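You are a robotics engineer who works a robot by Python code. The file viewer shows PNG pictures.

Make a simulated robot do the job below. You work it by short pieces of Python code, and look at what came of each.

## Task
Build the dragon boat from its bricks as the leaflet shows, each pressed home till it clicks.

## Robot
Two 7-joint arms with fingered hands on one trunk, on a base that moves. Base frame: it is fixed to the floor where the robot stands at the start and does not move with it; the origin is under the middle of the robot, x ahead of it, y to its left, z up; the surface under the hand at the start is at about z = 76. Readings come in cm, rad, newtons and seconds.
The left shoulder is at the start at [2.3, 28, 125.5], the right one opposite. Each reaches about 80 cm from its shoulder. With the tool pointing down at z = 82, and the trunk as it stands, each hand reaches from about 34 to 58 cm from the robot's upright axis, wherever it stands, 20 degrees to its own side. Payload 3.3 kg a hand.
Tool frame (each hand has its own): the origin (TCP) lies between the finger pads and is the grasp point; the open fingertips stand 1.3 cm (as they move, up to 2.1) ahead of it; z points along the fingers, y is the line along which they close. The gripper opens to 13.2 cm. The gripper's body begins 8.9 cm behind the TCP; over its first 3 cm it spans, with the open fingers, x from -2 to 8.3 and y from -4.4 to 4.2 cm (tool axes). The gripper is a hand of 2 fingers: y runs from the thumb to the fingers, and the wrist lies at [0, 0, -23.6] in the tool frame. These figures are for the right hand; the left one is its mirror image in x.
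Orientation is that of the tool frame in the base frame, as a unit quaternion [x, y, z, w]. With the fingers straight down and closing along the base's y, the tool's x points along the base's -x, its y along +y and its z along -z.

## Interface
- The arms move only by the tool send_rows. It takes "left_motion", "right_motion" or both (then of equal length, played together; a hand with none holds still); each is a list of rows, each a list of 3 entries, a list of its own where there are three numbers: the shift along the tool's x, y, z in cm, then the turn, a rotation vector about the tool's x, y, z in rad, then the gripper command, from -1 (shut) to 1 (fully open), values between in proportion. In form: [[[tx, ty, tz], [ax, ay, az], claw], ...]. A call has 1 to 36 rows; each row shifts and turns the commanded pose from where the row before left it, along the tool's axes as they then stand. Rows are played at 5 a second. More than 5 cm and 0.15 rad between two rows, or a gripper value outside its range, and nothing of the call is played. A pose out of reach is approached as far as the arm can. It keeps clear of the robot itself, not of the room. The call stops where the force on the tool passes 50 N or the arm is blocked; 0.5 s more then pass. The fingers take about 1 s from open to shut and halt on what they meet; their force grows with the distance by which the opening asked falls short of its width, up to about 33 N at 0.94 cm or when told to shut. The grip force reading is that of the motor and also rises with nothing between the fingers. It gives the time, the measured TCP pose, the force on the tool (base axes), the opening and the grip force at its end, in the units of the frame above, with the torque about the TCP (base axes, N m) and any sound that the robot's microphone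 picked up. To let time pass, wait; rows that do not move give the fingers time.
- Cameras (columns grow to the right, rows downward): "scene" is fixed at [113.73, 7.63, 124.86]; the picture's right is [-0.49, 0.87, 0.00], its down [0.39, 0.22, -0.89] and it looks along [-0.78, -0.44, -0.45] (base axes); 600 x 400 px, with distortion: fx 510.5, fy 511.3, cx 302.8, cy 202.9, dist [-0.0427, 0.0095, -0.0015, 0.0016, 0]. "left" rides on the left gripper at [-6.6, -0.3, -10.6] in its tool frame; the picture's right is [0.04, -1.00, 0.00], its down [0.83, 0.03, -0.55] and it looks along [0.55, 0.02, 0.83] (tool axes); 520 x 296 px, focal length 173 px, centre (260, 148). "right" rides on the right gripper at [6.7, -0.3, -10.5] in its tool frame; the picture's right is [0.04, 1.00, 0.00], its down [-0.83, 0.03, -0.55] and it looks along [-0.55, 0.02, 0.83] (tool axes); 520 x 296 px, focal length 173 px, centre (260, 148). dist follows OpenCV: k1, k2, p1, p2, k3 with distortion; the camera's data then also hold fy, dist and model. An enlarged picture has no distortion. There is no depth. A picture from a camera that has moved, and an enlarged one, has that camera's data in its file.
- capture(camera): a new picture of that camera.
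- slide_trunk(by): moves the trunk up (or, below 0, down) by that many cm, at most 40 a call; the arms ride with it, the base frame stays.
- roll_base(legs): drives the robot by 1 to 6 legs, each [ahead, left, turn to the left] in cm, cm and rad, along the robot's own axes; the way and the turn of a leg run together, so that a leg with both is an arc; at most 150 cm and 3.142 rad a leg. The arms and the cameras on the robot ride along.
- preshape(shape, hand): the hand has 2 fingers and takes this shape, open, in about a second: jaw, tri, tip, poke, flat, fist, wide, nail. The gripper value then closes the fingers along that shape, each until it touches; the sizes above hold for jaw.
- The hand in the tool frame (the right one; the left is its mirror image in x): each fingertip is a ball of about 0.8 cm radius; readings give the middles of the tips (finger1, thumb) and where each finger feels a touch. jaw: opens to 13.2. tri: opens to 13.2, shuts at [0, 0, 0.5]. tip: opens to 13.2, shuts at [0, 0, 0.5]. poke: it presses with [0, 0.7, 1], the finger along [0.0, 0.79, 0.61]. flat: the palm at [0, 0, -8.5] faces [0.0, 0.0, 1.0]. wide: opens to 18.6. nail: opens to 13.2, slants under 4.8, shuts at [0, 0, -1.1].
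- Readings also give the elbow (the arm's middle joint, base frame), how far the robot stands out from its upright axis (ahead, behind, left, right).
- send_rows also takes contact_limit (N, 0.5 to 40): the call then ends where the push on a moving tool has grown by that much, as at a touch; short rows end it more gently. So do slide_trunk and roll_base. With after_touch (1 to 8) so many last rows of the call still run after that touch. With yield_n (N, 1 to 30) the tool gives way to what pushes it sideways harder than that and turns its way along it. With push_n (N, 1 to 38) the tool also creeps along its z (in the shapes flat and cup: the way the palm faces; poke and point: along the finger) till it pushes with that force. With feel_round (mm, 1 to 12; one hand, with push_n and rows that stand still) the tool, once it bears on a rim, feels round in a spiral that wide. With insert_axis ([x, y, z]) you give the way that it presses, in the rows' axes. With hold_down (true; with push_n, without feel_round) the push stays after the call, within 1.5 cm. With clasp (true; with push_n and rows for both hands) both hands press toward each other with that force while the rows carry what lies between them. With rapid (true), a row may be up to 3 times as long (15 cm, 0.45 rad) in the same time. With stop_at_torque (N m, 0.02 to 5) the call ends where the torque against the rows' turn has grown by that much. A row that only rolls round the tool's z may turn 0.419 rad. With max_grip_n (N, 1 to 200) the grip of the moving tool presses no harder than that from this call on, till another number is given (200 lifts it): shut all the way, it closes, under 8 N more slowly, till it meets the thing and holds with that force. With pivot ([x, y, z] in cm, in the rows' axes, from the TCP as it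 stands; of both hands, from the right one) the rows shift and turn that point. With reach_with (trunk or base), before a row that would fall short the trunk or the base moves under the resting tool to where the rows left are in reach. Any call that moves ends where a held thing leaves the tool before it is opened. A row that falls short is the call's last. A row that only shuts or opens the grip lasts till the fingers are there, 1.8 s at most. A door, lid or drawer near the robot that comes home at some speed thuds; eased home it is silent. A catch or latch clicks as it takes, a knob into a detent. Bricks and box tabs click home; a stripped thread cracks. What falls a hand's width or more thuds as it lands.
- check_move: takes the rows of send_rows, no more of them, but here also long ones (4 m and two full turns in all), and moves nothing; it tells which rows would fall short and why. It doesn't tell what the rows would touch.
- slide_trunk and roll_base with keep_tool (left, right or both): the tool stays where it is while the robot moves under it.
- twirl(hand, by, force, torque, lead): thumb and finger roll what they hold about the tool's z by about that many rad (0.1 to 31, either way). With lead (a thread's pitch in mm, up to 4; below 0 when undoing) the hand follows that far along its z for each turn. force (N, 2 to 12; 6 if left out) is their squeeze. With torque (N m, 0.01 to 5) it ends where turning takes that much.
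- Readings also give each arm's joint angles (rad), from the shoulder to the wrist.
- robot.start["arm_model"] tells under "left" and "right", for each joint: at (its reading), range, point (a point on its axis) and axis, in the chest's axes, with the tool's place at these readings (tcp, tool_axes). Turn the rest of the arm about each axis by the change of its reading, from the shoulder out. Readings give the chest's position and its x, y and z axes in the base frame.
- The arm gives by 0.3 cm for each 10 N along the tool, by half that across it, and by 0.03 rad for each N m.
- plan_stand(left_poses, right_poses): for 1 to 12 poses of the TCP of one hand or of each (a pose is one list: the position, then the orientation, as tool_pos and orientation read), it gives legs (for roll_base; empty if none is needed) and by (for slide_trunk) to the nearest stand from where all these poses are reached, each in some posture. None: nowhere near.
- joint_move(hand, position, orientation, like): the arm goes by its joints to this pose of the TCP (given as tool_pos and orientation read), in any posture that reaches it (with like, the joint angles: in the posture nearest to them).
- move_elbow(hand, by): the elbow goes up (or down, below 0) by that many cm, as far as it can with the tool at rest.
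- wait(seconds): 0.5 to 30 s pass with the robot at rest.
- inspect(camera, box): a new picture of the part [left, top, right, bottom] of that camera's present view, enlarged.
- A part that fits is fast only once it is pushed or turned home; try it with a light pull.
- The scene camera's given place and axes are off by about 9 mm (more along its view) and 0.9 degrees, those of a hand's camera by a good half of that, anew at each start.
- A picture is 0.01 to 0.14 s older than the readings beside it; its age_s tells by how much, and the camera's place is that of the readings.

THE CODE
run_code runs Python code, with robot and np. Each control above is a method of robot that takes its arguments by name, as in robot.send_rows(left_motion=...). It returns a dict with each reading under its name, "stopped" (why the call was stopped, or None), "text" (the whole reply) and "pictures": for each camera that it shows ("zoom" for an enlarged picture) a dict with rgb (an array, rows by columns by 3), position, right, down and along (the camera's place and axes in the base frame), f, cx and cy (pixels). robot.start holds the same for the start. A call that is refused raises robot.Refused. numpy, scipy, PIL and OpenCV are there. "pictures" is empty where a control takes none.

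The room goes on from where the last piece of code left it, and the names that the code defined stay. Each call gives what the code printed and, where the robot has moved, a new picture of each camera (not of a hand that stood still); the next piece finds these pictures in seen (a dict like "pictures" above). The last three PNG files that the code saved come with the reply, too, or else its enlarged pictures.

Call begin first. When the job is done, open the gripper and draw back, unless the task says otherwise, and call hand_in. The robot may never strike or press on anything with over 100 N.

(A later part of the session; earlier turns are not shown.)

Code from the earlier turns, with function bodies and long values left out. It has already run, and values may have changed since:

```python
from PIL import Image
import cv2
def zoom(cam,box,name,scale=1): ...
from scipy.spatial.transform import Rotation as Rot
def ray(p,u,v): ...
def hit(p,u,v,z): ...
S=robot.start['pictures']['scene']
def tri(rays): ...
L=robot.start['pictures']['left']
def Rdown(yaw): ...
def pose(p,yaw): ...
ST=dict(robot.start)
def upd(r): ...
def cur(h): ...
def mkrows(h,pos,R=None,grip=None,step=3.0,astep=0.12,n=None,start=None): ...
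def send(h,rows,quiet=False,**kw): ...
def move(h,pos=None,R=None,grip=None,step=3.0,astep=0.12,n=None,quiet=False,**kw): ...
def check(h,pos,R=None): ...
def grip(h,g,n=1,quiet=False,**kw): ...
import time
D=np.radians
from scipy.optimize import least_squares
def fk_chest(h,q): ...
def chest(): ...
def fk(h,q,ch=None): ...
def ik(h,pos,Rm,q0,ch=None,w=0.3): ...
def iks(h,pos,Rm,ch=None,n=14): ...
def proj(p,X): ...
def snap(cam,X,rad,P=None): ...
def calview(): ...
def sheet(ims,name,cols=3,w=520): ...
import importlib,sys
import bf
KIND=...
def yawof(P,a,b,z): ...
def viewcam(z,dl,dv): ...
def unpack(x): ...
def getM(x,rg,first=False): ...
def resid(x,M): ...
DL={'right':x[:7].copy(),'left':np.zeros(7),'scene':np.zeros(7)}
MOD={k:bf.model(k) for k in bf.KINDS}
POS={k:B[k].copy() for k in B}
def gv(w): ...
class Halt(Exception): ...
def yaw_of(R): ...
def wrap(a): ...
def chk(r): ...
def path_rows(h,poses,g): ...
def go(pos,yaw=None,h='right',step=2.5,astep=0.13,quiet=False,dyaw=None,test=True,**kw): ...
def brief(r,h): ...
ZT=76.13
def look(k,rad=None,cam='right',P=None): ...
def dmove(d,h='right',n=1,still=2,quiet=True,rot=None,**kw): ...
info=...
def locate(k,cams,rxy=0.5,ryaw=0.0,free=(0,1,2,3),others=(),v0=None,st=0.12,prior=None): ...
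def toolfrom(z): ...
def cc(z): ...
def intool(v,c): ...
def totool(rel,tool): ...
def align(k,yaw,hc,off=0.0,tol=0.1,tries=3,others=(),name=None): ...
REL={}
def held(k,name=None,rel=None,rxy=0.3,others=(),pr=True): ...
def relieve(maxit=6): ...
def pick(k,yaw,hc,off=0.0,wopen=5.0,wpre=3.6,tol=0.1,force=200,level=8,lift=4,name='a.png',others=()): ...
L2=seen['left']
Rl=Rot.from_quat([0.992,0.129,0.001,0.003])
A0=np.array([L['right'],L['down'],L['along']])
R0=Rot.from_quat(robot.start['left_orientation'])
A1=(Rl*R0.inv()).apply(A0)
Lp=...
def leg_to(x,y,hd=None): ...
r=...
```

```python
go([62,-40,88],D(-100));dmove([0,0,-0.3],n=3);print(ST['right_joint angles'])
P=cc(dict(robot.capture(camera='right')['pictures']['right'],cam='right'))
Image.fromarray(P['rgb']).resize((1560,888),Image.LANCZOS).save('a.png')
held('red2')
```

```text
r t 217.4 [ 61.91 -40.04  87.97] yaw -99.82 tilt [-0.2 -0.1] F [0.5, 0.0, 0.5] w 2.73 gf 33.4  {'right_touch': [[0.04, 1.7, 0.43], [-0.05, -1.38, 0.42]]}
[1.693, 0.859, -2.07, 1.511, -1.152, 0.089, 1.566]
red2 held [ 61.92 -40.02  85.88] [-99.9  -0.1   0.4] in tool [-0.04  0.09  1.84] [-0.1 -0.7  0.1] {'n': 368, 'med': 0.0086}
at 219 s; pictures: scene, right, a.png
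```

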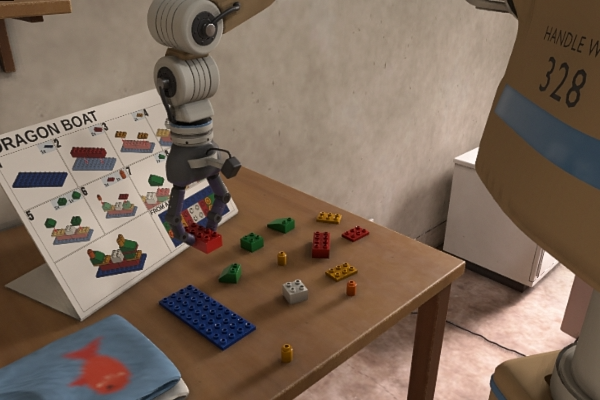

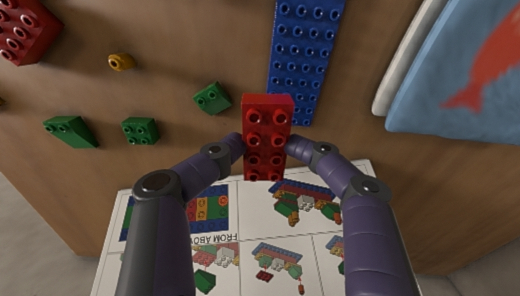

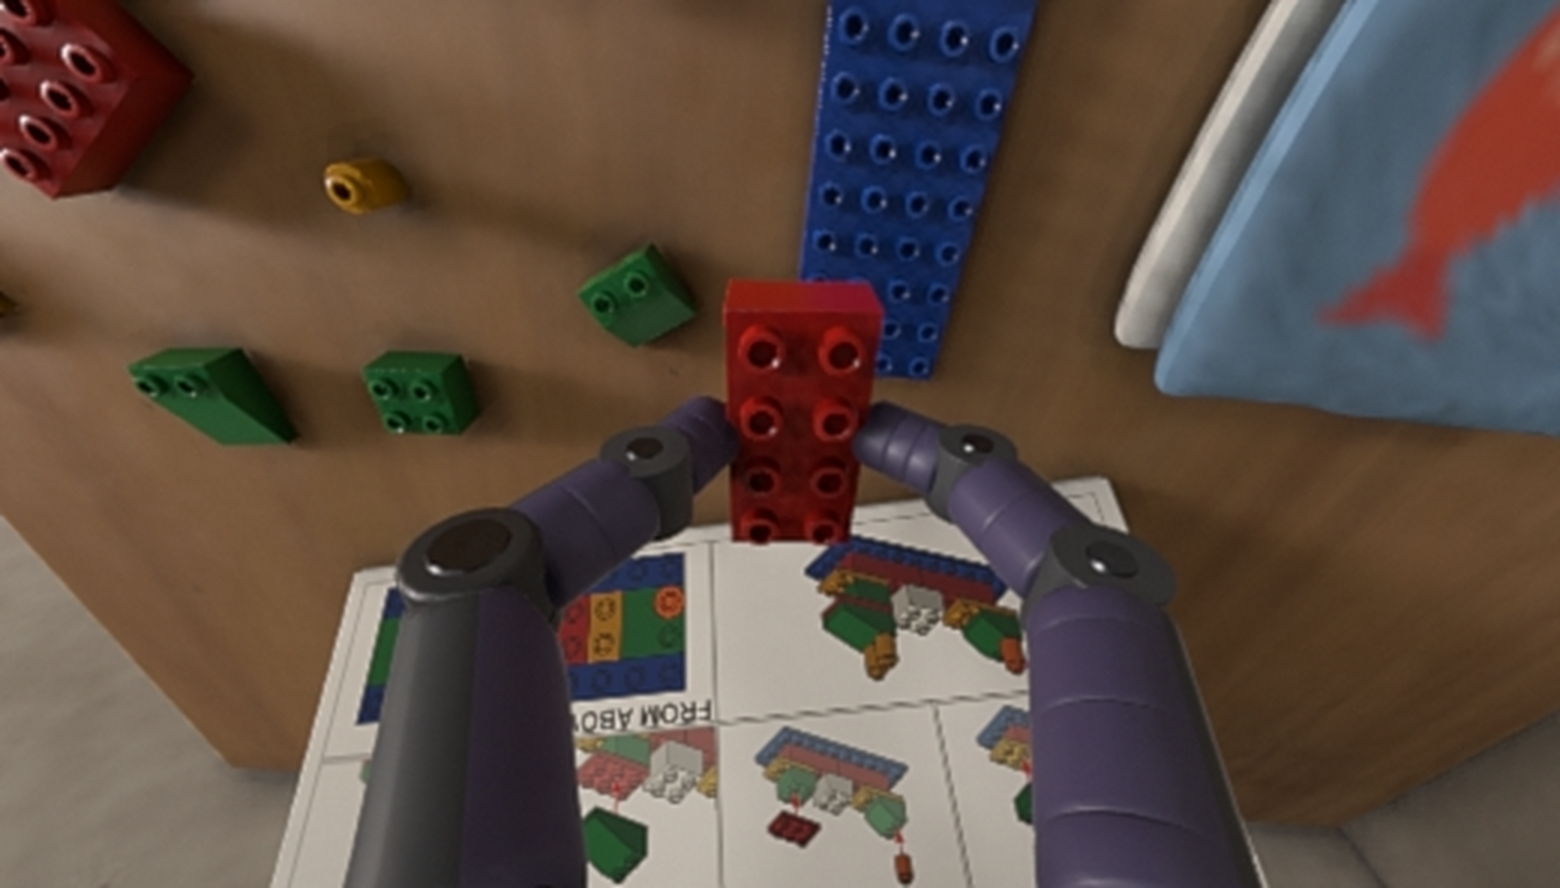

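```python
def h3(u,v,z): return hit(P,u/3,v/3,ZT+z)
a=h3(918,367,1.02);b=h3(1003,45,1.02);print(a,b,np.linalg.norm(a-b)/1.6)
yb=np.arctan2(*(a-b)[[1,0]]);U=np.array([np.cos(yb),np.sin(yb),0]);W=np.array([-U[1],U[0],0]);print(np.degrees(yb),W)
cb=a-7.2*U-2.4*W
POS['blue']=np.array([cb[0],cb[1],ZT,yb,0,0])
a=h3(603,303,2.3);b=h3(636,285,2.3);d=(b-a)/np.linalg.norm(b-a);u=np.array([d[1],-d[0],0]);cs=(a+b)/2+0.8*u
POS['slope2']=np.array([cs[0],cs[1],ZT,np.arctan2(u[1],u[0]),0,0])
POS['yr1']=np.r_[h3(340,190,2.3)[:2],ZT,0,0,0]
HELD=[(MOD['b24'],POS['red2'].copy())]
ims=[]
for k in ['blue','slope2','yr1','green22','slope3']:
    c=look(k);old=POS[k].copy()
    POS[k]=locate(k,[c],rxy=0.6,ryaw=0.07 if k=='slope2' else 0,others=HELD,free=(0,1,3));print('   shift',(POS[k]-old)[:4].round(2))
    ims.append(bf.overlay(c,[(MOD[KIND[k]],POS[k])]+HELD))
sheet(ims,'a.png',2,800)
```

```text
[ 67.24555316 -44.00111789  77.15      ] [ 69.8105235  -33.10280735  77.15      ] 6.997551060887941
-103.24381753750585 [ 0.97340398 -0.22909536  0.        ]
blue [ 66.61 -36.44  76.13] [-103.    0.    0.] {'n': 1089, 'med': 0.0566}
   shift [0.05 0.   0.   0.  ]
slope2 [ 56.1  -39.49  76.13] [-69.7   0.    0. ] {'n': 172, 'med': 0.0071}
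   shift [ 0.   -0.06  0.    0.03]
yr1 [ 47.83 -34.02  76.13] [0. 0. 0.] {'n': 76, 'med': 0.0141}
   shift [ 0.04 -0.06  0.    0.  ]
green22 [ 45.51 -42.1   76.13] [-11.8   0.    0. ] {'n': 236, 'med': 0.0068}
   shift [-0.13  0.11  0.    0.  ]
slope3 [ 36.2  -41.32  76.13] [-97.5   0.    0. ] {'n': 180, 'med': 0.0107}
   shift [-0.17  0.1   0.   -0.  ]
at 219 s; pictures: a.png
```

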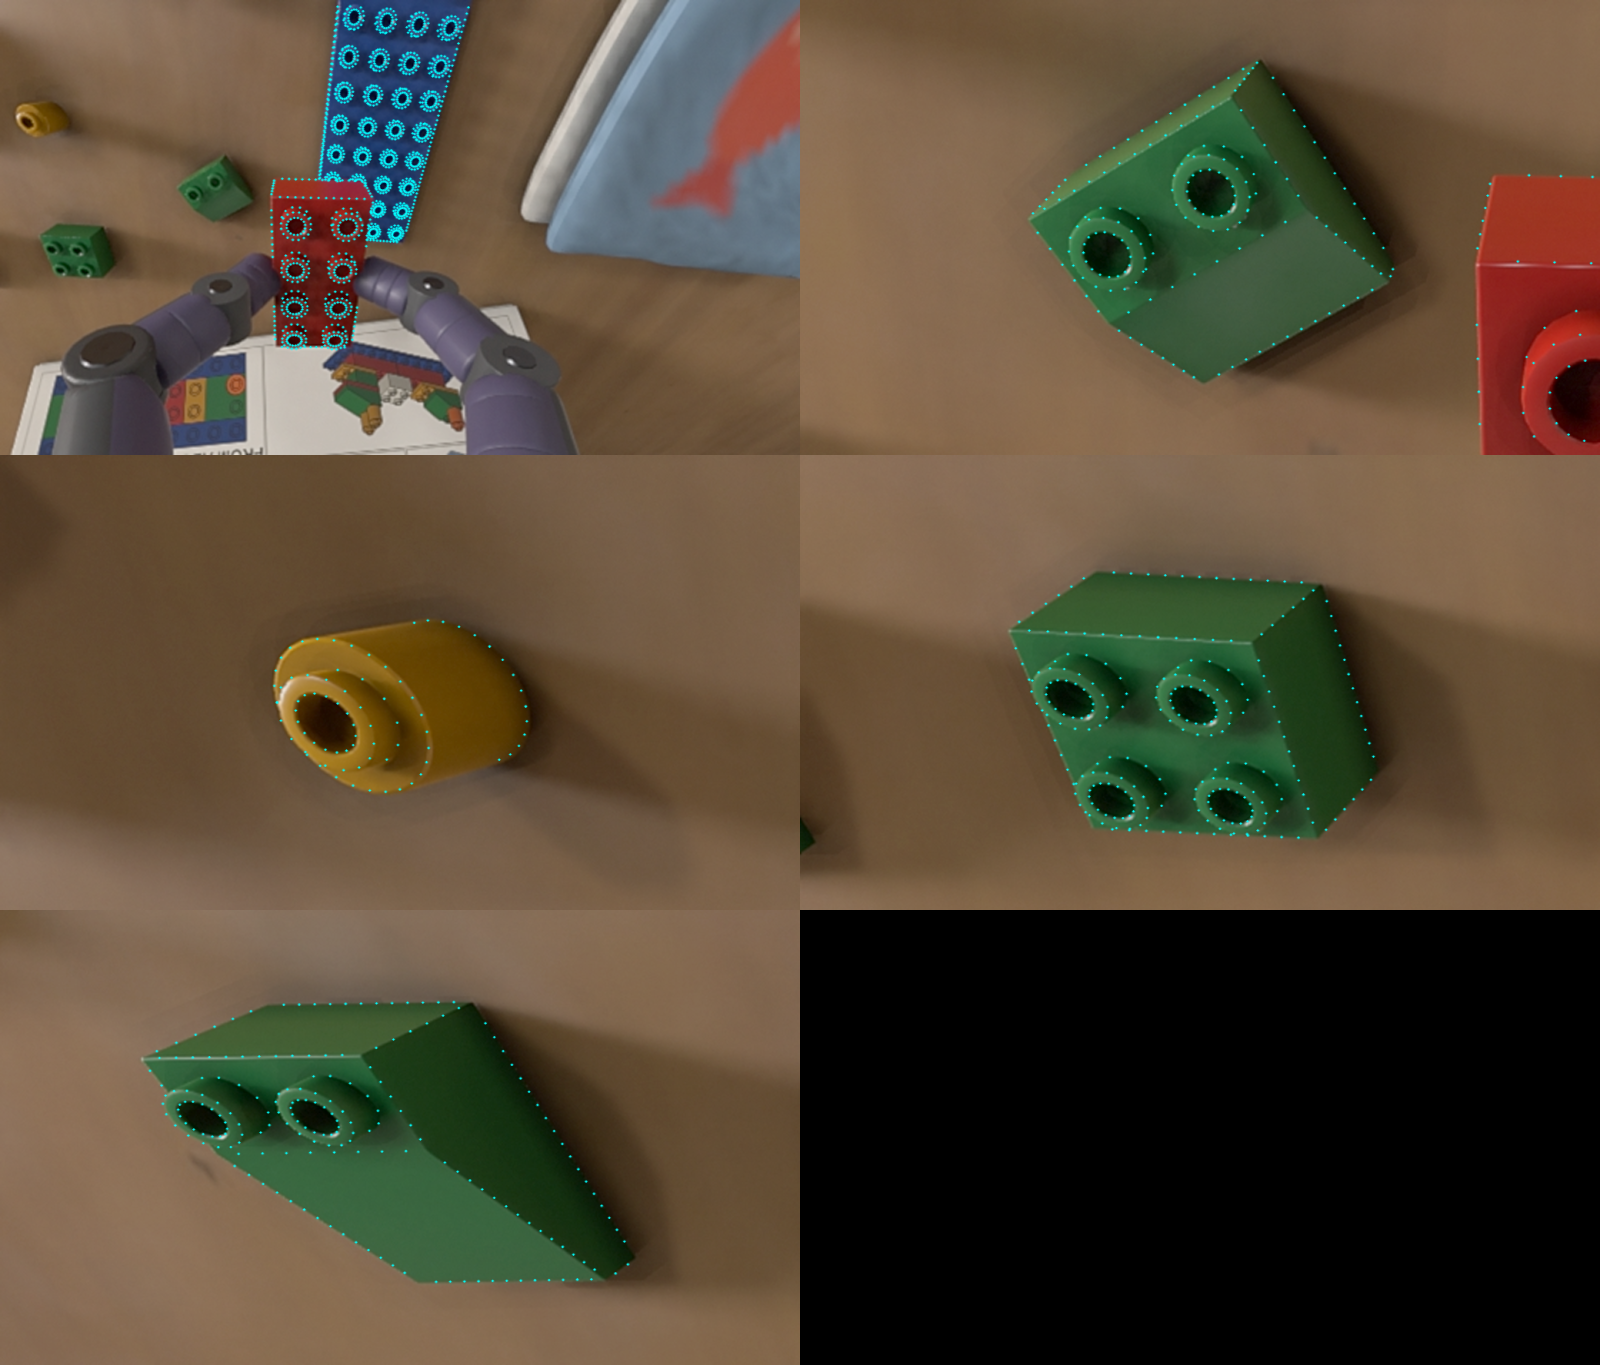

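```python
s=open('bf.py').read()
s=s.replace("""    if m['planes']:
        t0=np.zeros(len(X));t1=np.ones(len(X))
        for n,c in m['planes']:""","""    for pl in (m.get('solids') or ([m['planes']] if m['planes'] else [])):
        t0=np.zeros(len(X));t1=np.ones(len(X))
        for n,c in pl:""")
s+=r'''
def combine(parts):
    P=[];T=[];tag=[];sol=[];cyl=[];pid=[]
    for j,(m,o) in enumerate(parts):
        o=np.array(o,float);P.append(m['P']+o);T.append(m['T']);tag.append(m['tag']);pid.append(np.full(len(m['P']),j))
        if m['planes']: sol.append([(n,c+np.dot(n,o)) for n,c in m['planes']])
        cyl+=[(x+o[0],y+o[1],r,z0+o[2],z1+o[2]) for x,y,r,z0,z1 in m['cyl']]
    return dict(P=np.vstack(P),T=np.vstack(T),tag=np.concatenate(tag),planes=None,solids=sol,cyl=cyl,kind='asm',h=0.64,pid=np.concatenate(pid))
'''
open('bf.py','w').write(s);dim=dict(bf.DIM);importlib.reload(bf);bf.DIM.update(dim);bf.DIM['rr']=0.77
MOD={k:bf.model(k) for k in bf.KINDS}
# boat plan: (col centre,row offset,z)
def loc(c0,c1,z,w=0.0): return np.array([((c0+c1)/2-4.5)*1.6,w,z])
PLAN=dict(blue=loc(0,9,0),red2=loc(5,8,.64),red1=loc(1,4,.64),yelA=loc(7,9,2.56),yelB=loc(0,2,2.56),white=loc(4,5,2.56),slope2=loc(0,1,3.2),green22=loc(7,8,3.2),orange=loc(0,0,5.12,-.8),redpl=loc(7,9,5.12),slope3=loc(7,9,5.76),yr1=loc(7,7,7.68,-.8),yr2=loc(7,7,7.68,.8))
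BUILT=['blue']
def asm(): return bf.combine([(MOD[KIND[k]],PLAN[k]) for k in BUILT])
def tiles(cam,X,zf=4.0,P=None,margin=5):
    if P is None: P=robot.capture(camera=cam)['pictures'][cam]
    H,W=P['rgb'].shape[:2];Pc=bf.camcorr(P,DL[cam]);X=X[(X-Pc['position'])@Pc['along']>2]
    uv=proj(Pc,X);lo=np.clip(uv.min(0)-margin,0,[W,H]);hi=np.clip(uv.max(0)+margin,0,[W,H]);w=int(W/zf);h=int(H/zf)
    out=[]
    def st(a,b,s,M):
        n=max(1,int(np.ceil((b-a)/(s-3))));cs=[(a+b)/2] if n==1 else np.linspace(a+s/2,b-s/2,n);return [int(np.clip(c-s/2,0,M-s)) for c in cs]
    for t in st(lo[1],hi[1],h,H):
        for l in st(lo[0],hi[0],w,W):
            if ((uv[:,0]>l)&(uv[:,0]<l+w)&(uv[:,1]>t)&(uv[:,1]<t+h)).sum()<8: continue
            z=dict(robot.inspect(camera=cam,box=[l,t,l+w,t+h])['pictures']['zoom']);z['cam']=cam;z['box']=[l,t,l+w,t+h];out.append(cc(z))
    return out
def world(m,v): return m['P']@bf.Rp(v).T+v[:3]
cs=tiles('right',world(MOD['blue'],POS['blue']))
POS['blue'],info=bf.fit(MOD['blue'],POS['blue'],cs,free=(0,1,2,3),others=HELD);print(len(cs),POS['blue'],np.degrees(POS['blue'][3]),info)
POS['blue'][2]=ZT
# scene calibration
S=robot.capture(camera='scene')['pictures']['scene']
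pts2={'yelA':(329,215.3),'redpl':(355.3,231.8),'red1':(321.3,239.2),'slope2':(234.5,265.5),'yr1':(282,252.3),'green22':(251.5,237),'blue':(206.5,313.5)}
X3=[];U2=[]
for k,uv in pts2.items():
    m=MOD[KIND[k]];X3.append(bf.Rp(POS[k])@m['studs'].mean(0)+POS[k][:3]);U2.append(uv)
X3=np.array(X3);U2=np.array(U2)
s=least_squares(lambda d:np.r_[(proj(bf.camcorr(S,d),X3)-U2).ravel(),d/[1,1,1.5,.016,.016,.016]],np.zeros(6));print(s.x,s.fun.round(1))
DL['scene'][:6]=s.x
SC={};SV={}
for k in ['yelA','redpl','red1','slope2','yr1','green22','blue']:
    m=MOD[KIND[k]];SC[k]=tiles('scene',world(m,POS[k]),6,S)
    v=bf.coarse(m,POS[k],SC[k],rxy=0.6,ryaw=0,st=0.12);SV[k],info=bf.fit(m,v,SC[k],free=(0,1) if KIND[k]=='rnd' else (0,1,3));print(k,(SV[k]-POS[k]).round(2)[:4],info,len(SC[k]))
sheet([bf.overlay(SC[k][0],[(MOD[KIND[k]],SV[k])]) for k in SC],'a.png',3,600)
```

```text
Traceback (most recent call last):
  File "code44", line 16, in <module>
    open('bf.py','w').write(s);dim=dict(bf.DIM);importlib.reload(bf);bf.DIM.update(dim);bf.DIM['rr']=0.77
                                                ~~~~~~~~~~~~~~~~^^^^
ImportError: module bf not in sys.modules
at 219 s; pictures: none, as the robot has not moved
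```

```python
import types
dim=dict(bf.DIM)
def loadbf():
    global bf
    m=types.ModuleType('bf');exec(open('bf.py').read(),m.__dict__);m.DIM.update(dim);bf=m
loadbf();bf.DIM['rr']=0.77;print(bf.DIM,hasattr(bf,'combine'))
MOD={k:bf.model(k) for k in bf.KINDS}
def loc(c0,c1,z,w=0.0): return np.array([((c0+c1)/2-4.5)*1.6,w,z])
PLAN=dict(blue=loc(0,9,0),red2=loc(5,8,.64),red1=loc(1,4,.64),yelA=loc(7,9,2.56),yelB=loc(0,2,2.56),white=loc(4,5,2.56),slope2=loc(0,1,3.2),green22=loc(7,8,3.2),orange=loc(0,0,5.12,-.8),redpl=loc(7,9,5.12),slope3=loc(7,9,5.76),yr1=loc(7,7,7.68,-.8),yr2=loc(7,7,7.68,.8))
BUILT=['blue']
def asm(): return bf.combine([(MOD[KIND[k]],PLAN[k]) for k in BUILT])
def tiles(cam,X,zf=4.0,P=None,margin=5):
    if P is None: P=robot.capture(camera=cam)['pictures'][cam]
    H,W=P['rgb'].shape[:2];Pc=bf.camcorr(P,DL[cam]);X=X[(X-Pc['position'])@Pc['along']>2]
    uv=proj(Pc,X);lo=np.clip(uv.min(0)-margin,0,[W,H]);hi=np.clip(uv.max(0)+margin,0,[W,H]);w=int(W/zf);h=int(H/zf)
    out=[]
    def st(a,b,s,M):
        n=max(1,int(np.ceil((b-a)/(s-3))));cs=[(a+b)/2] if n==1 else np.linspace(a+s/2,b-s/2,n);return [int(np.clip(c-s/2,0,M-s)) for c in cs]
    for t in st(lo[1],hi[1],h,H):
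        for l in st(lo[0],hi[0],w,W):
            if ((uv[:,0]>l)&(uv[:,0]<l+w)&(uv[:,1]>t)&(uv[:,1]<t+h)).sum()<8: continue
            z=dict(robot.inspect(camera=cam,box=[l,t,l+w,t+h])['pictures']['zoom']);z['cam']=cam;z['box']=[l,t,l+w,t+h];out.append(cc(z))
    return out
def world(m,v): return m['P']@bf.Rp(v).T+v[:3]
cs=tiles('right',world(MOD['blue'],POS['blue']))
POS['blue'],info=bf.fit(MOD['blue'],POS['blue'],cs,free=(0,1,2,3),others=HELD);print(len(cs),POS['blue'],np.degrees(POS['blue'][3]),info)
POS['blue'][2]=ZT
S=robot.capture(camera='scene')['pictures']['scene']
pts2={'yelA':(329,215.3),'redpl':(355.3,231.8),'red1':(321.3,239.2),'slope2':(234.5,265.5),'yr1':(282,252.3),'green22':(251.5,237),'blue':(206.5,313.5)}
X3=[];U2=[]
for k,uv in pts2.items():
    m=MOD[KIND[k]];X3.append(bf.Rp(POS[k])@m['studs'].mean(0)+POS[k][:3]);U2.append(uv)
X3=np.array(X3);U2=np.array(U2)
s=least_squares(lambda d:np.r_[(proj(bf.camcorr(S,d),X3)-U2).ravel(),d/[1,1,1.5,.016,.016,.016]],np.zeros(6));print(s.x,s.fun.round(1))
DL['scene'][:6]=s.x
SC={};SV={}
for k in ['yelA','redpl','red1','slope2','yr1','green22','blue']:
    m=MOD[KIND[k]];SC[k]=tiles('scene',world(m,POS[k]),6,S)
    v=bf.coarse(m,POS[k],SC[k],rxy=0.6,ryaw=0,st=0.12);SV[k],info=bf.fit(m,v,SC[k],free=(0,1) if KIND[k]=='rnd' else (0,1,3));print(k,(SV[k]-POS[k]).round(2)[:4],info,len(SC[k]))
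sheet([bf.overlay(SC[k][0],[(MOD[KIND[k]],SV[k])]) for k in SC],'a.png',3,600)
```

```text
{'p': 1.6, 'gap': 0.025, 'H': 1.875, 'h': 0.597, 'ro': 0.465, 'ri': 0.288, 'sh': 0.425, 'lip': 0.62, 'rr': 0.77} True
2 [ 66.59562351 -36.44845627  76.182152    -1.801551     0.
   0.        ] -103.22126879507111 {'n': 1289, 'med': 0.0072}
[-0.77423588 -0.86682514 -0.97464459  0.01362829  0.00682845  0.00659835] [ 0.   0.   0.4 -0.8  0.1 -0.1 -0.2  2.   0.   0.7  0.3 -0.4 -0.6 -1.5
 -0.8 -0.9 -0.6  0.9  0.4  0.4]
yelA [-0.    0.01  0.   -0.  ] {'n': 301, 'med': 0.0137} 1
redpl [-0.01 -0.03  0.   -0.  ] {'n': 290, 'med': 0.011} 1
red1 [-0.08 -0.06  0.   -0.  ] {'n': 383, 'med': 0.012} 1
slope2 [-0.09 -0.17  0.   -0.  ] {'n': 164, 'med': 0.0096} 1
yr1 [-0.04 -0.11  0.    0.  ] {'n': 70, 'med': 0.0124} 1
green22 [-0.08 -0.09  0.   -0.01] {'n': 218, 'med': 0.0101} 1
blue [-0.1  -0.23  0.   -0.  ] {'n': 6808, 'med': 0.0076} 4
at 219 s; pictures: a.png
```

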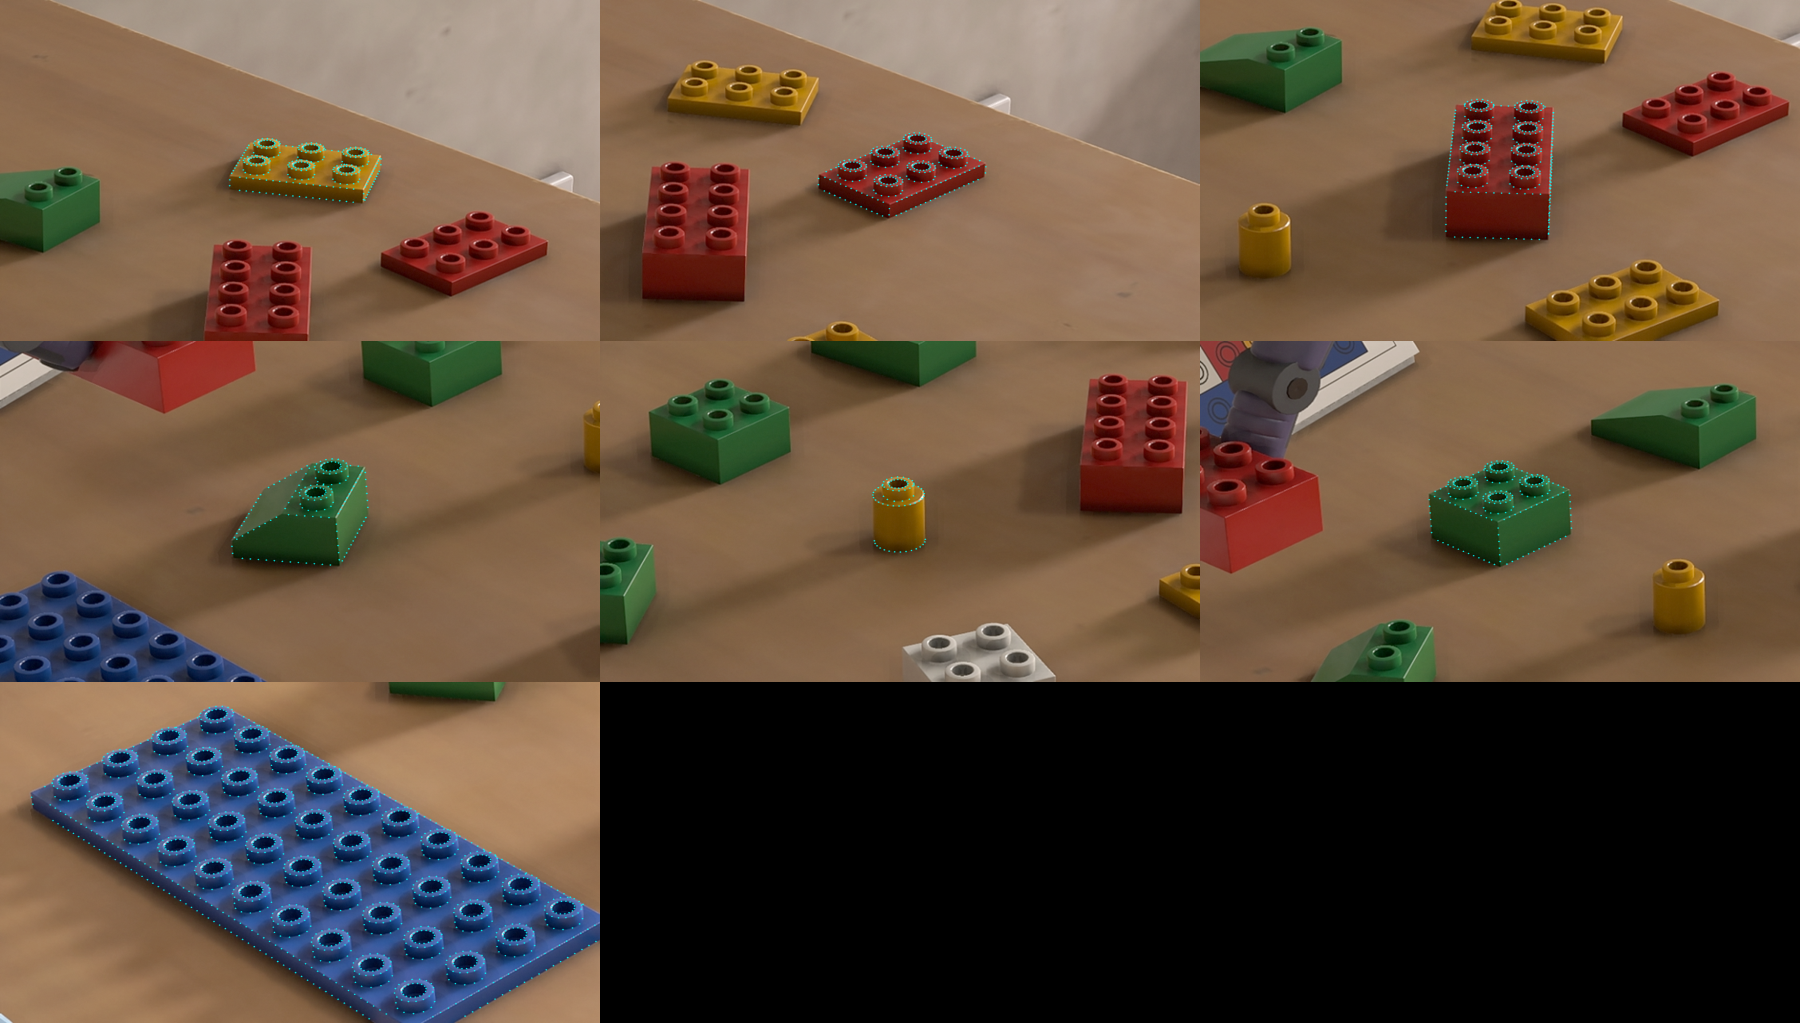

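```python
MM=[(k,c,bf.measure(MOD[KIND[k]],SV[k],c,0.05)) for k in SC for c in SC[k][:2]]
def rs(d):
    o=[]
    for k,c,(i,uv,n,w,sc) in MM:
        c2=bf.camcorr(c,d);o.append(((bf.prj(c2,world(MOD[KIND[k]],POS[k])[i])-uv)*n).sum(1)*w/np.sqrt(len(i))*3)
    return np.r_[np.concatenate(o),d/[1,1,1.5,.016,.016,.016]]
s=least_squares(rs,np.zeros(6));print(s.x)
Rc=cv2.Rodrigues(DL['scene'][3:6])[0]
DL['scene'][:3]+=Rc@s.x[:3];DL['scene'][3:6]=cv2.Rodrigues(Rc@cv2.Rodrigues(s.x[3:])[0])[0].ravel()
Sc=bf.camcorr(S,DL['scene'])
for k,(u,v,z,yw) in dict(white=(295,285.5,2.3,30),yelB=(341.3,268.6,1.0,-25),orange=(351.4,283,2.3,0),yr2=(287.6,345.6,2.3,0)).items():
    POS[k]=np.r_[hit(Sc,u,v,ZT+z)[:2],ZT,D(yw),0,0]
    SC[k]=tiles('scene',world(MOD[KIND[k]],POS[k]),6,S)
    POS[k]=locate(k,SC[k],rxy=0.5,ryaw=0 if KIND[k]=='rnd' else 0.42,free=(0,1,3),st=0.16)
sheet([bf.overlay(SC[k][0],[(MOD[KIND[k]],POS[k])]) for k in ('white','yelB','orange','yr2')],'a.png',2,600)
def target(k,vb=None):
    vb=POS['blue'] if vb is None else vb
    return np.r_[vb[:3]+bf.Rp(vb)@PLAN[k],vb[3],0,0]
t=target('red2');print(t)
go(t[:3]+[0,0,1.85+2.0],t[3]);dmove([0,0,-0.4],n=4)
```

```text
[ 0.36078741  0.30454839 -0.00809844  0.00275033 -0.00349104 -0.0020932 ]
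white [ 55.41 -26.92  76.13] [53.5  0.   0. ] {'n': 224, 'med': 0.0063}
yelB [ 45.6  -23.22  76.13] [-23.9   0.    0. ] {'n': 307, 'med': 0.0069}
orange [ 50.21 -19.31  76.13] [0. 0. 0.] {'n': 70, 'med': 0.008}
yr2 [ 68.51 -20.71  76.13] [0. 0. 0.] {'n': 75, 'med': 0.0081}
[ 65.86374429 -39.56363729  76.77        -1.801551     0.
   0.        ]
r t 220.5 [ 65.9  -39.44  80.58] yaw -103.40 tilt [0.3 0.4] F [-0.1, -0.5, -1.1] w 2.73 gf 33.4  {'right_touch': [[0.01, 1.63, 0.47], [0.01, -1.37, 0.37]]}
at 222 s; pictures: scene, right, a.png
```

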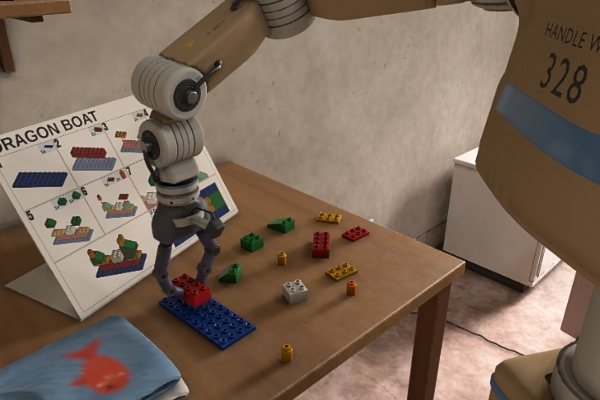

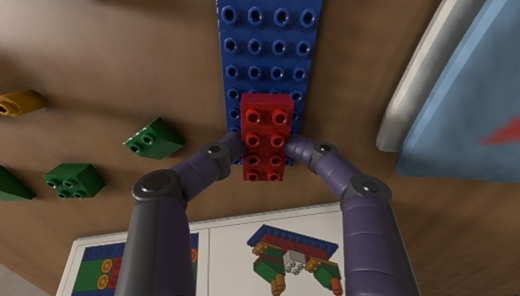

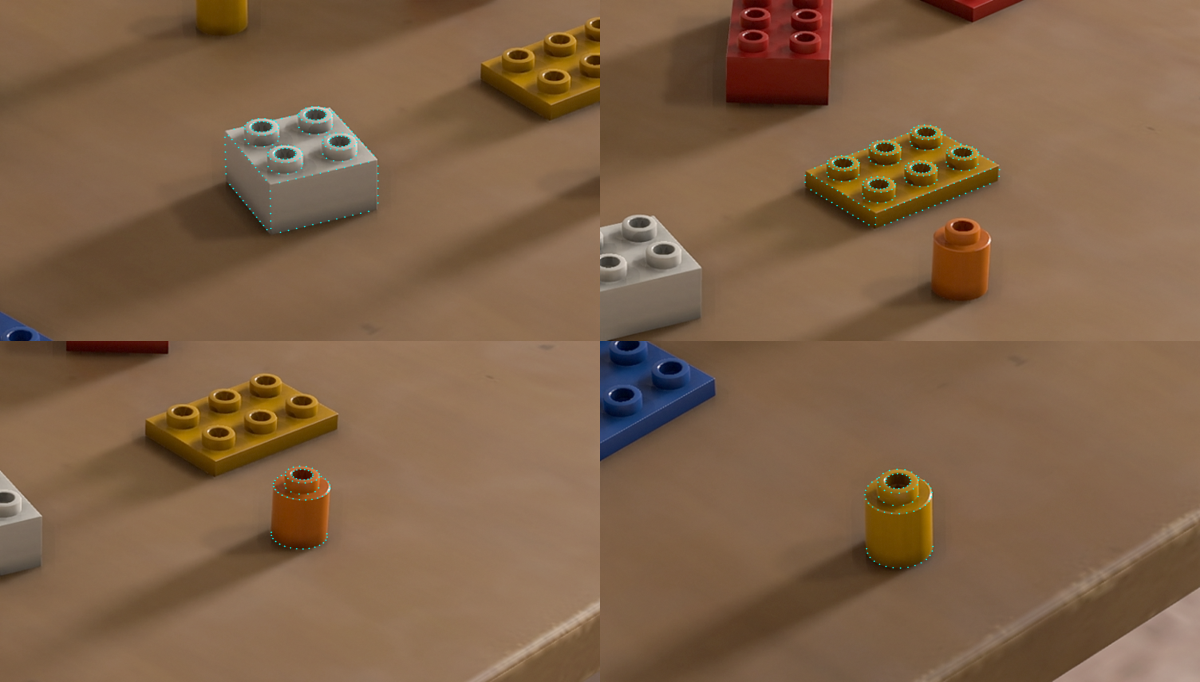

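```python
def shiftcam(c,dv):
    c=dict(c);R=cv2.Rodrigues(np.array(dv[3:],float))[0];piv=c['position']+c['along']*12.4
    c['position']=piv+R@(c['position']-piv)+dv[:3]
    for a in('right','down','along'): c[a]=R@c[a]
    return c
def joint(k,name=None,rxy=0.3,inhand=True,pr=True,v0=None):
    A=asm();m=MOD[KIND[k]];vb=POS['blue'].copy();vb[2]=ZT;vb[4:]=0
    P=robot.capture(camera='right')['pictures']['right'];tool=toolfrom(P)
    vh=totool(REL[k],tool) if inhand else (target(k) if v0 is None else v0.copy())
    XA=world(A,vb);Xh=world(m,vh)
    near=XA[np.linalg.norm(XA[:,:2]-vh[:2],axis=1)<7.5]
    H=tiles('right',np.vstack([near,Xh]),4,P);Sx=tiles('scene',np.vstack([XA,Xh]),5.5,S)
    for c in H+Sx: c.setdefault('_c',{})
    # boat in the scene camera first (it may have slid)
    vb=bf.coarse(A,vb,Sx,rxy=rxy,ryaw=0,st=0.1,others=[(m,vh)]) if rxy>0 else vb
    vb,i1=bf.fit(A,vb,Sx,free=(0,1,3),rngs=(.15,.1,.06),others=[(m,vh)])
    va=bf.coarse(A,vb,H,rxy=0.3,ryaw=0,st=0.1,others=[(m,vh)])
    va,i2=bf.fit(A,va,H,free=(0,1,2,3),rngs=(.15,.1,.06),others=[(m,vh)])
    fr=(0,1,2,4,5) if KIND[k]=='rnd' else (0,1,2,3,4,5)
    if not inhand: vh[:3]+=va[:3]-vb[:3]
    vh=bf.coarse(m,vh,H,rxy=0.2,ryaw=0,st=0.1,others=[(A,va)])
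    vh,i3=bf.fit(m,vh,H,free=fr,rngs=(.2,.15,.1,.06),others=[(A,va)])
    single=np.r_[bf.Rp(va).T@(vh[:3]-va[:3])-PLAN[k]]
    dv=np.r_[vb[:3]-va[:3],0,0,0];vh[:3]+=dv[:3];y0=vh[3]
    def un(x): return np.array([x[0],x[1],ZT,x[2],0,0]),x[3:9],x[9:15]
    x=np.r_[vb[0],vb[1],vb[3],vh,dv]
    for rg in(.1,.06,.04):
        vb,vh,dv=un(x);M=[]
        for isH,cs in((1,H),(0,Sx)):
            for c in cs:
                c2=shiftcam(c,dv) if isH else c
                M.append((isH,c,0,bf.measure(A,vb,c2,rg,[(m,vh)])));M.append((isH,c,1,bf.measure(m,vh,c2,rg,[(A,vb)])))
        def res(x,rep=False):
            vb,vh,dv=un(x);Xs=(world(A,vb),world(m,vh));o=[];rp={}
            for isH,c,j,(i,uv,n,w,sc) in M:
                if len(i)==0: continue
                r=((bf.prj(shiftcam(c,dv) if isH else c,Xs[j][i])-uv)*n).sum(1);o.append(r*w);rp.setdefault(('SH'[isH]+'ah'[j]),[]).extend(np.abs(r)/sc)
            if rep: return {a:(len(b),round(float(np.median(b)),3)) for a,b in rp.items()}
            o=np.concatenate(o);o=np.sign(o)*np.sqrt(np.log1p((o/.7)**2))*.7
            return np.r_[o*.4,dv/[.3,.3,.3,.004,.004,.006],(vh[3]-y0)*(100 if KIND[k]=='rnd' else 0)]
        x=least_squares(res,x,max_nfev=8,x_scale='jac').x
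    vb,vh,dv=un(x);Rb=bf.Rp(vb)
    e=Rb.T@(vh[:3]-vb[:3])-PLAN[k];ey=0 if KIND[k]=='rnd' else (vh[3]-vb[3]+np.pi/4)%(np.pi/2)-np.pi/4;et=Rb.T@[vh[4],vh[5],0]
    POS['blue']=vb;POS[k]=vh
    if inhand:
        Rd=Rot.from_rotvec(dv[3:]);c=H[0];piv=c['position']+c['along']*12.4
        tl=(piv+Rd.apply(tool[0]-piv)+dv[:3],Rd*tool[1]);REL[k]=intool(vh,dict(tool=tl))
    if pr: print(k,'err u,w,z',e.round(2),'yaw %.1f'%np.degrees(ey),'tilt u,w',np.degrees(et[:2]).round(1),'| hand only',single.round(2),'| plate',vb[:2].round(2),'%.1f'%np.degrees(vb[3]),'| rel',REL[k][0].round(2) if inhand else '',res(x,True))
    if name:
        parts=[(A,vb),(m,vh)]
        def best(cs):
            return min(cs,key=lambda c:np.linalg.norm((bf.prj(c,vh[None,:3]+[0,0,.5])[0]-np.array(c['rgb'].shape[1::-1])/2)))
        a=bf.overlay(shiftcam(best(H),dv),parts);b=bf.overlay(best(Sx),parts)
        Image.fromarray(np.vstack([cv2.resize(a,(1200,683)),b])).save(name)
    return e,ey,et
t0=time.time();e,ey,et=joint('red2','a.png');print(time.time()-t0)
```

```text
red2 err u,w,z [0.23 0.02 1.71] yaw 0.0 tilt u,w [-0.3  0.1] | hand only [0.22 0.   1.71] | plate [ 66.59 -36.45] -103.3 | rel [-0.05  0.08  1.83] {'Ha': (940, 0.006), 'Hh': (450, 0.006), 'Sa': (5013, 0.008), 'Sh': (1126, 0.01)}
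19.07079529762268
at 222 s; pictures: a.png
```

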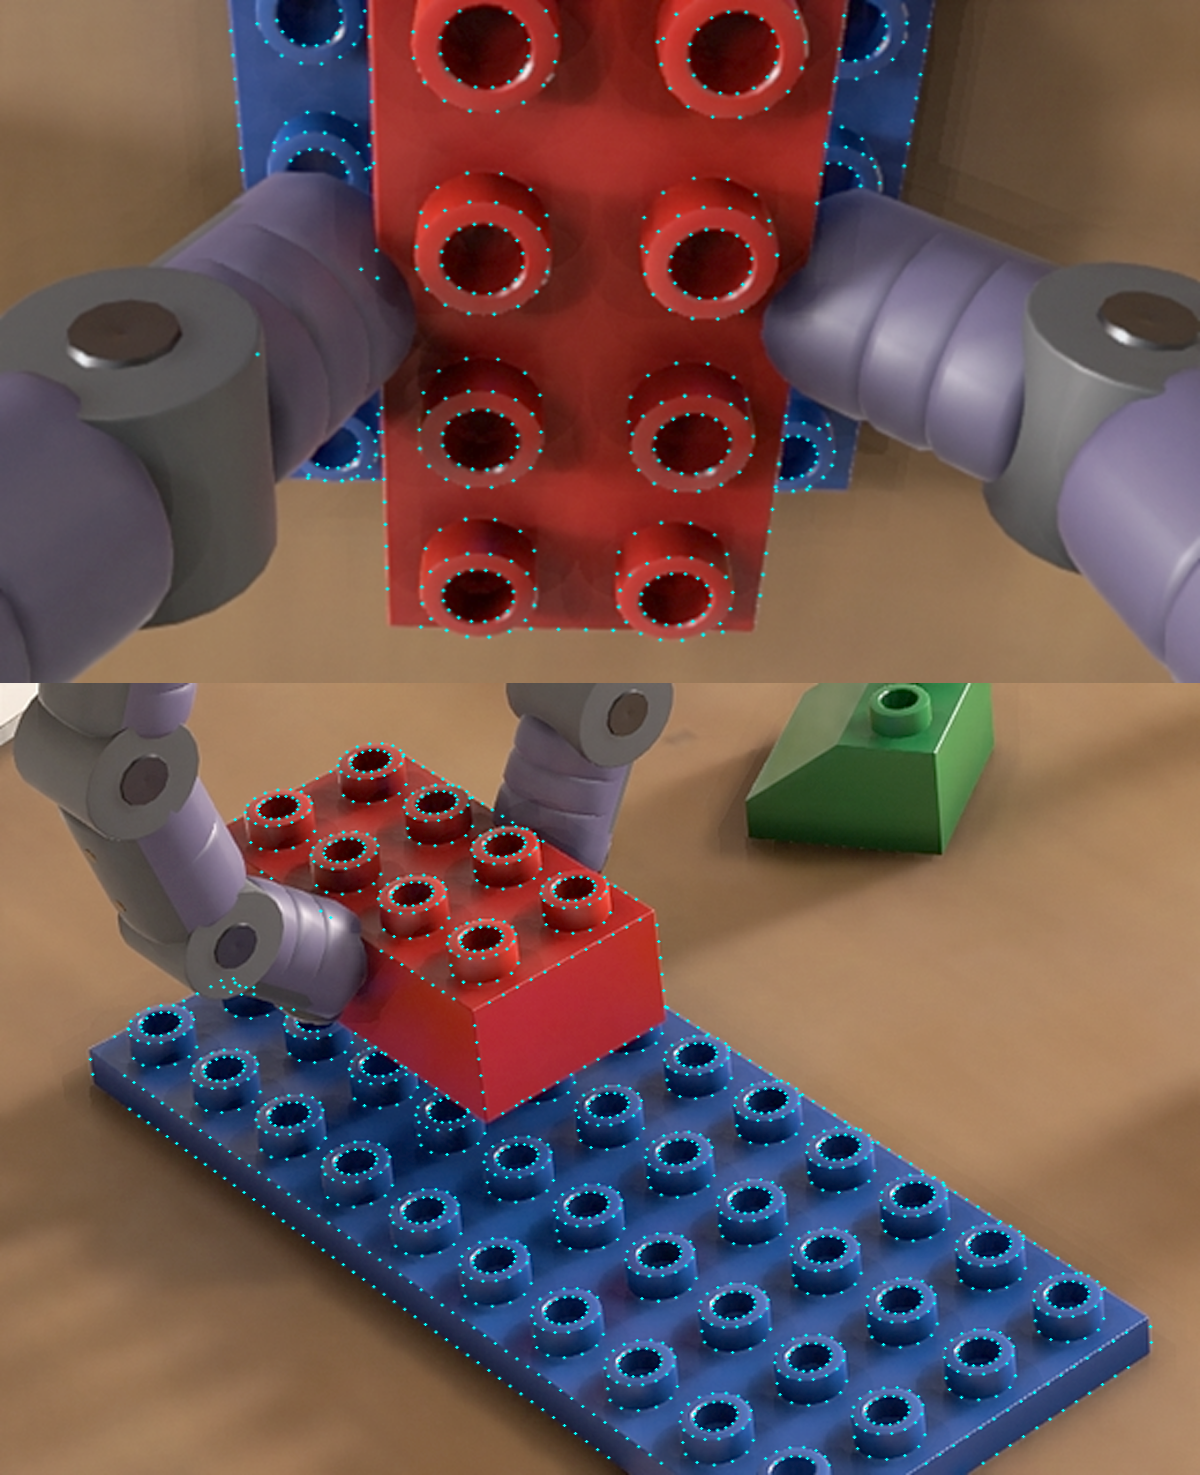

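```python
def correct(e,ey,et,zt,gain=1.0):
    Rb=bf.Rp(POS['blue']);d=-Rb@np.array([e[0]*gain,e[1]*gain,e[2]-zt]);rv=-Rb@np.array([et[0],et[1],ey])*gain
    if np.abs(rv).max()<0.007: rv=np.zeros(3)
    d-=np.cross(rv,[0,0,-1.7])
    return chk(dmove(d,rot=rv,n=max(2,int(np.ceil(np.linalg.norm(d)/0.2)))))
def hover(k,zt=0.62,tol=0.06,tries=5,name='a.png',first=None):
    e,ey,et=first or joint(k,name)
    for i in range(tries):
        if np.abs(e[:2]).max()<tol and abs(e[2]-zt)<0.12 and abs(ey)<D(0.6) and np.abs(et).max()<D(1.0): break
        correct(e,ey,et,zt,1.0 if (i==0 or np.abs(e[:2]).max()>0.2) else 0.7)
        e,ey,et=joint(k,name,rxy=0)
    return e,ey,et
e,ey,et=hover('red2',first=(e,ey,et),tries=3)
```

```text
red2 err u,w,z [0.   0.04 0.57] yaw -0.0 tilt u,w [-0.4  0.1] | hand only [-0.01  0.03  0.57] | plate [ 66.6  -36.45] -103.3 | rel [-0.04  0.08  1.82] {'Ha': (914, 0.007), 'Hh': (450, 0.006), 'Sa': (4446, 0.008), 'Sh': (1344, 0.01)}
at 224 s; pictures: scene, right, a.png
```

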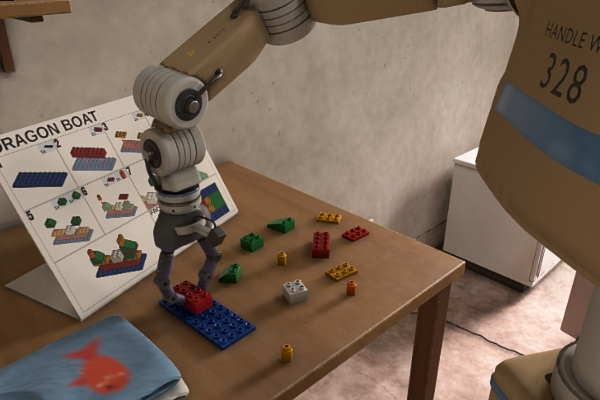

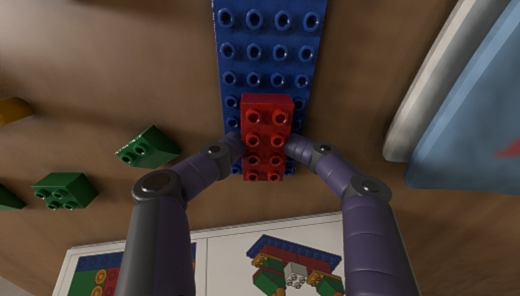

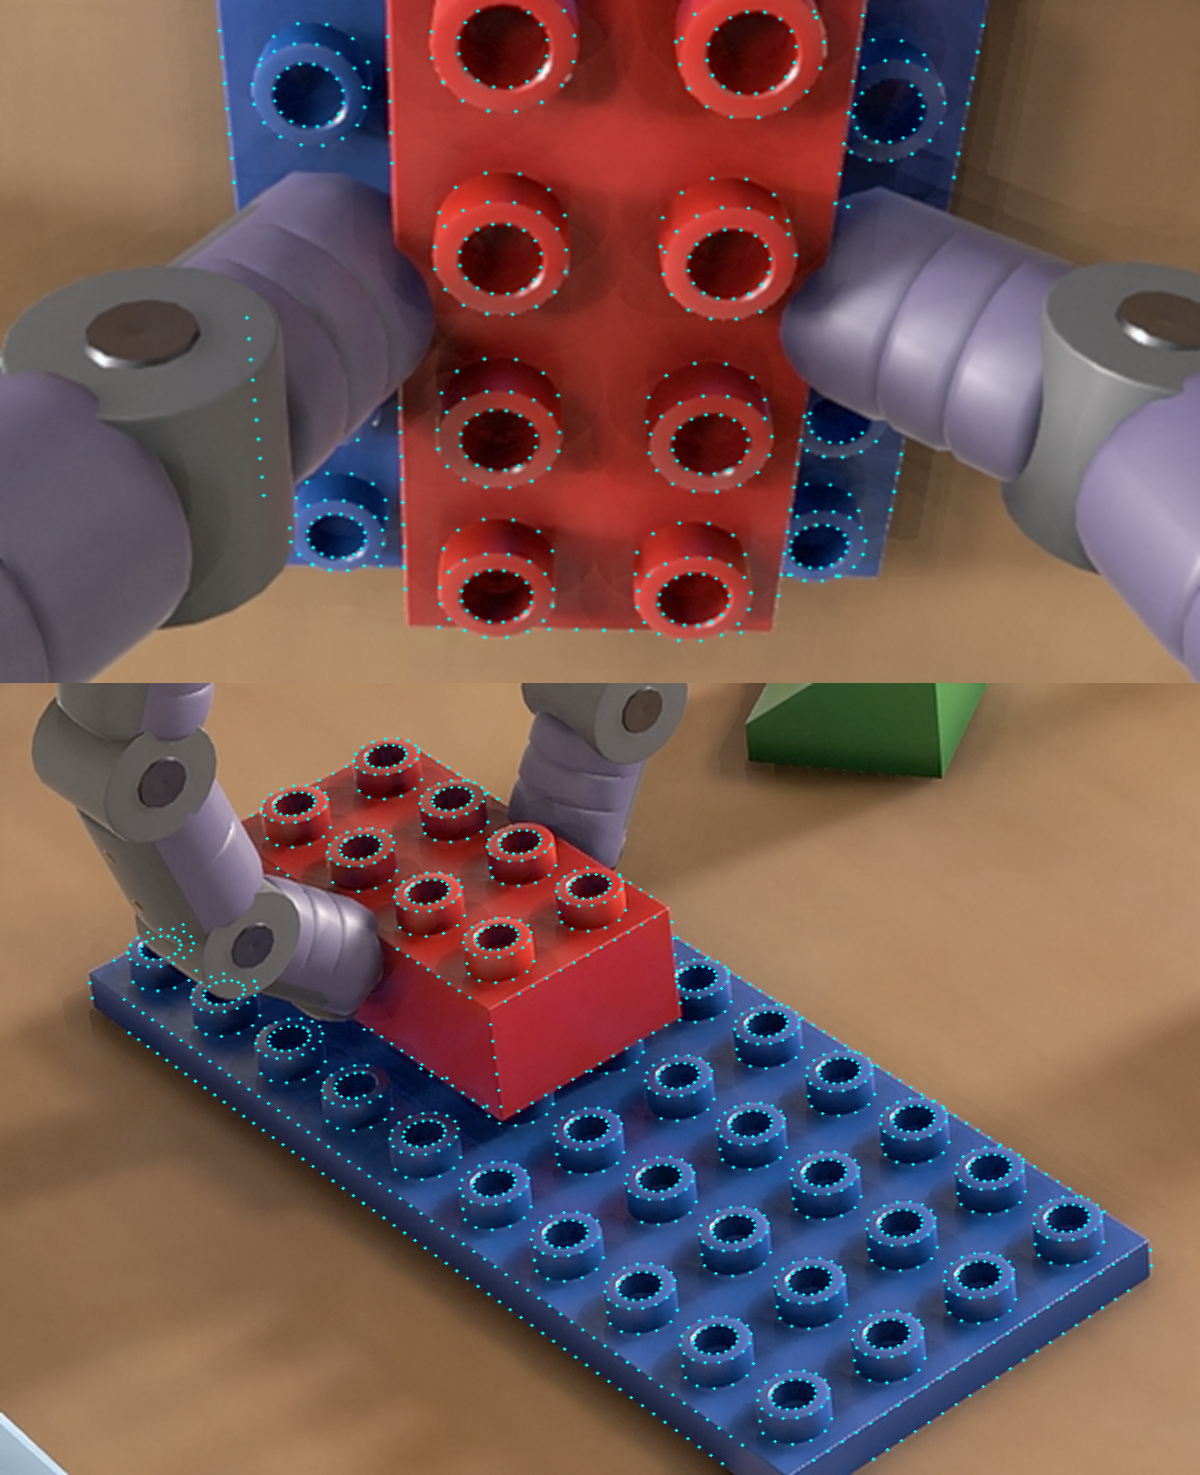

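```python
r=dmove([0,0,-0.7],n=10,still=0,contact_limit=4,quiet=False)
e,ey,et=joint('red2','a.png',rxy=0)
```

```text
r t 225.7 [ 65.82 -39.43  78.86] yaw -103.40 tilt [0.3 0.4] F [0.0, 0.8, 1.6] w 2.75 gf 33.1 STOP stopped in row 8 (right hand): the force on the tool changed by as much as was asked; the commanded pose now lies on the row's line, as far along as the tool got {'right_touch': [[0.01, 1.7, 0.4], [0.04, -1.52, 0.44]], 'stopped in row 8 (right hand)': "the force on the tool changed by as much as was asked; the commanded pose now lies on the row's line, as far along as the tool got"}
red2 err u,w,z [-0.01  0.01  0.35] yaw 0.1 tilt u,w [0.2 0. ] | hand only [-0.02 -0.01  0.34] | plate [ 66.62 -36.45] -103.4 | rel [-0.04  0.08  1.79] {'Ha': (925, 0.008), 'Hh': (445, 0.006), 'Sa': (4320, 0.008), 'Sh': (1374, 0.009)}
at 226 s; pictures: scene, a.png
```

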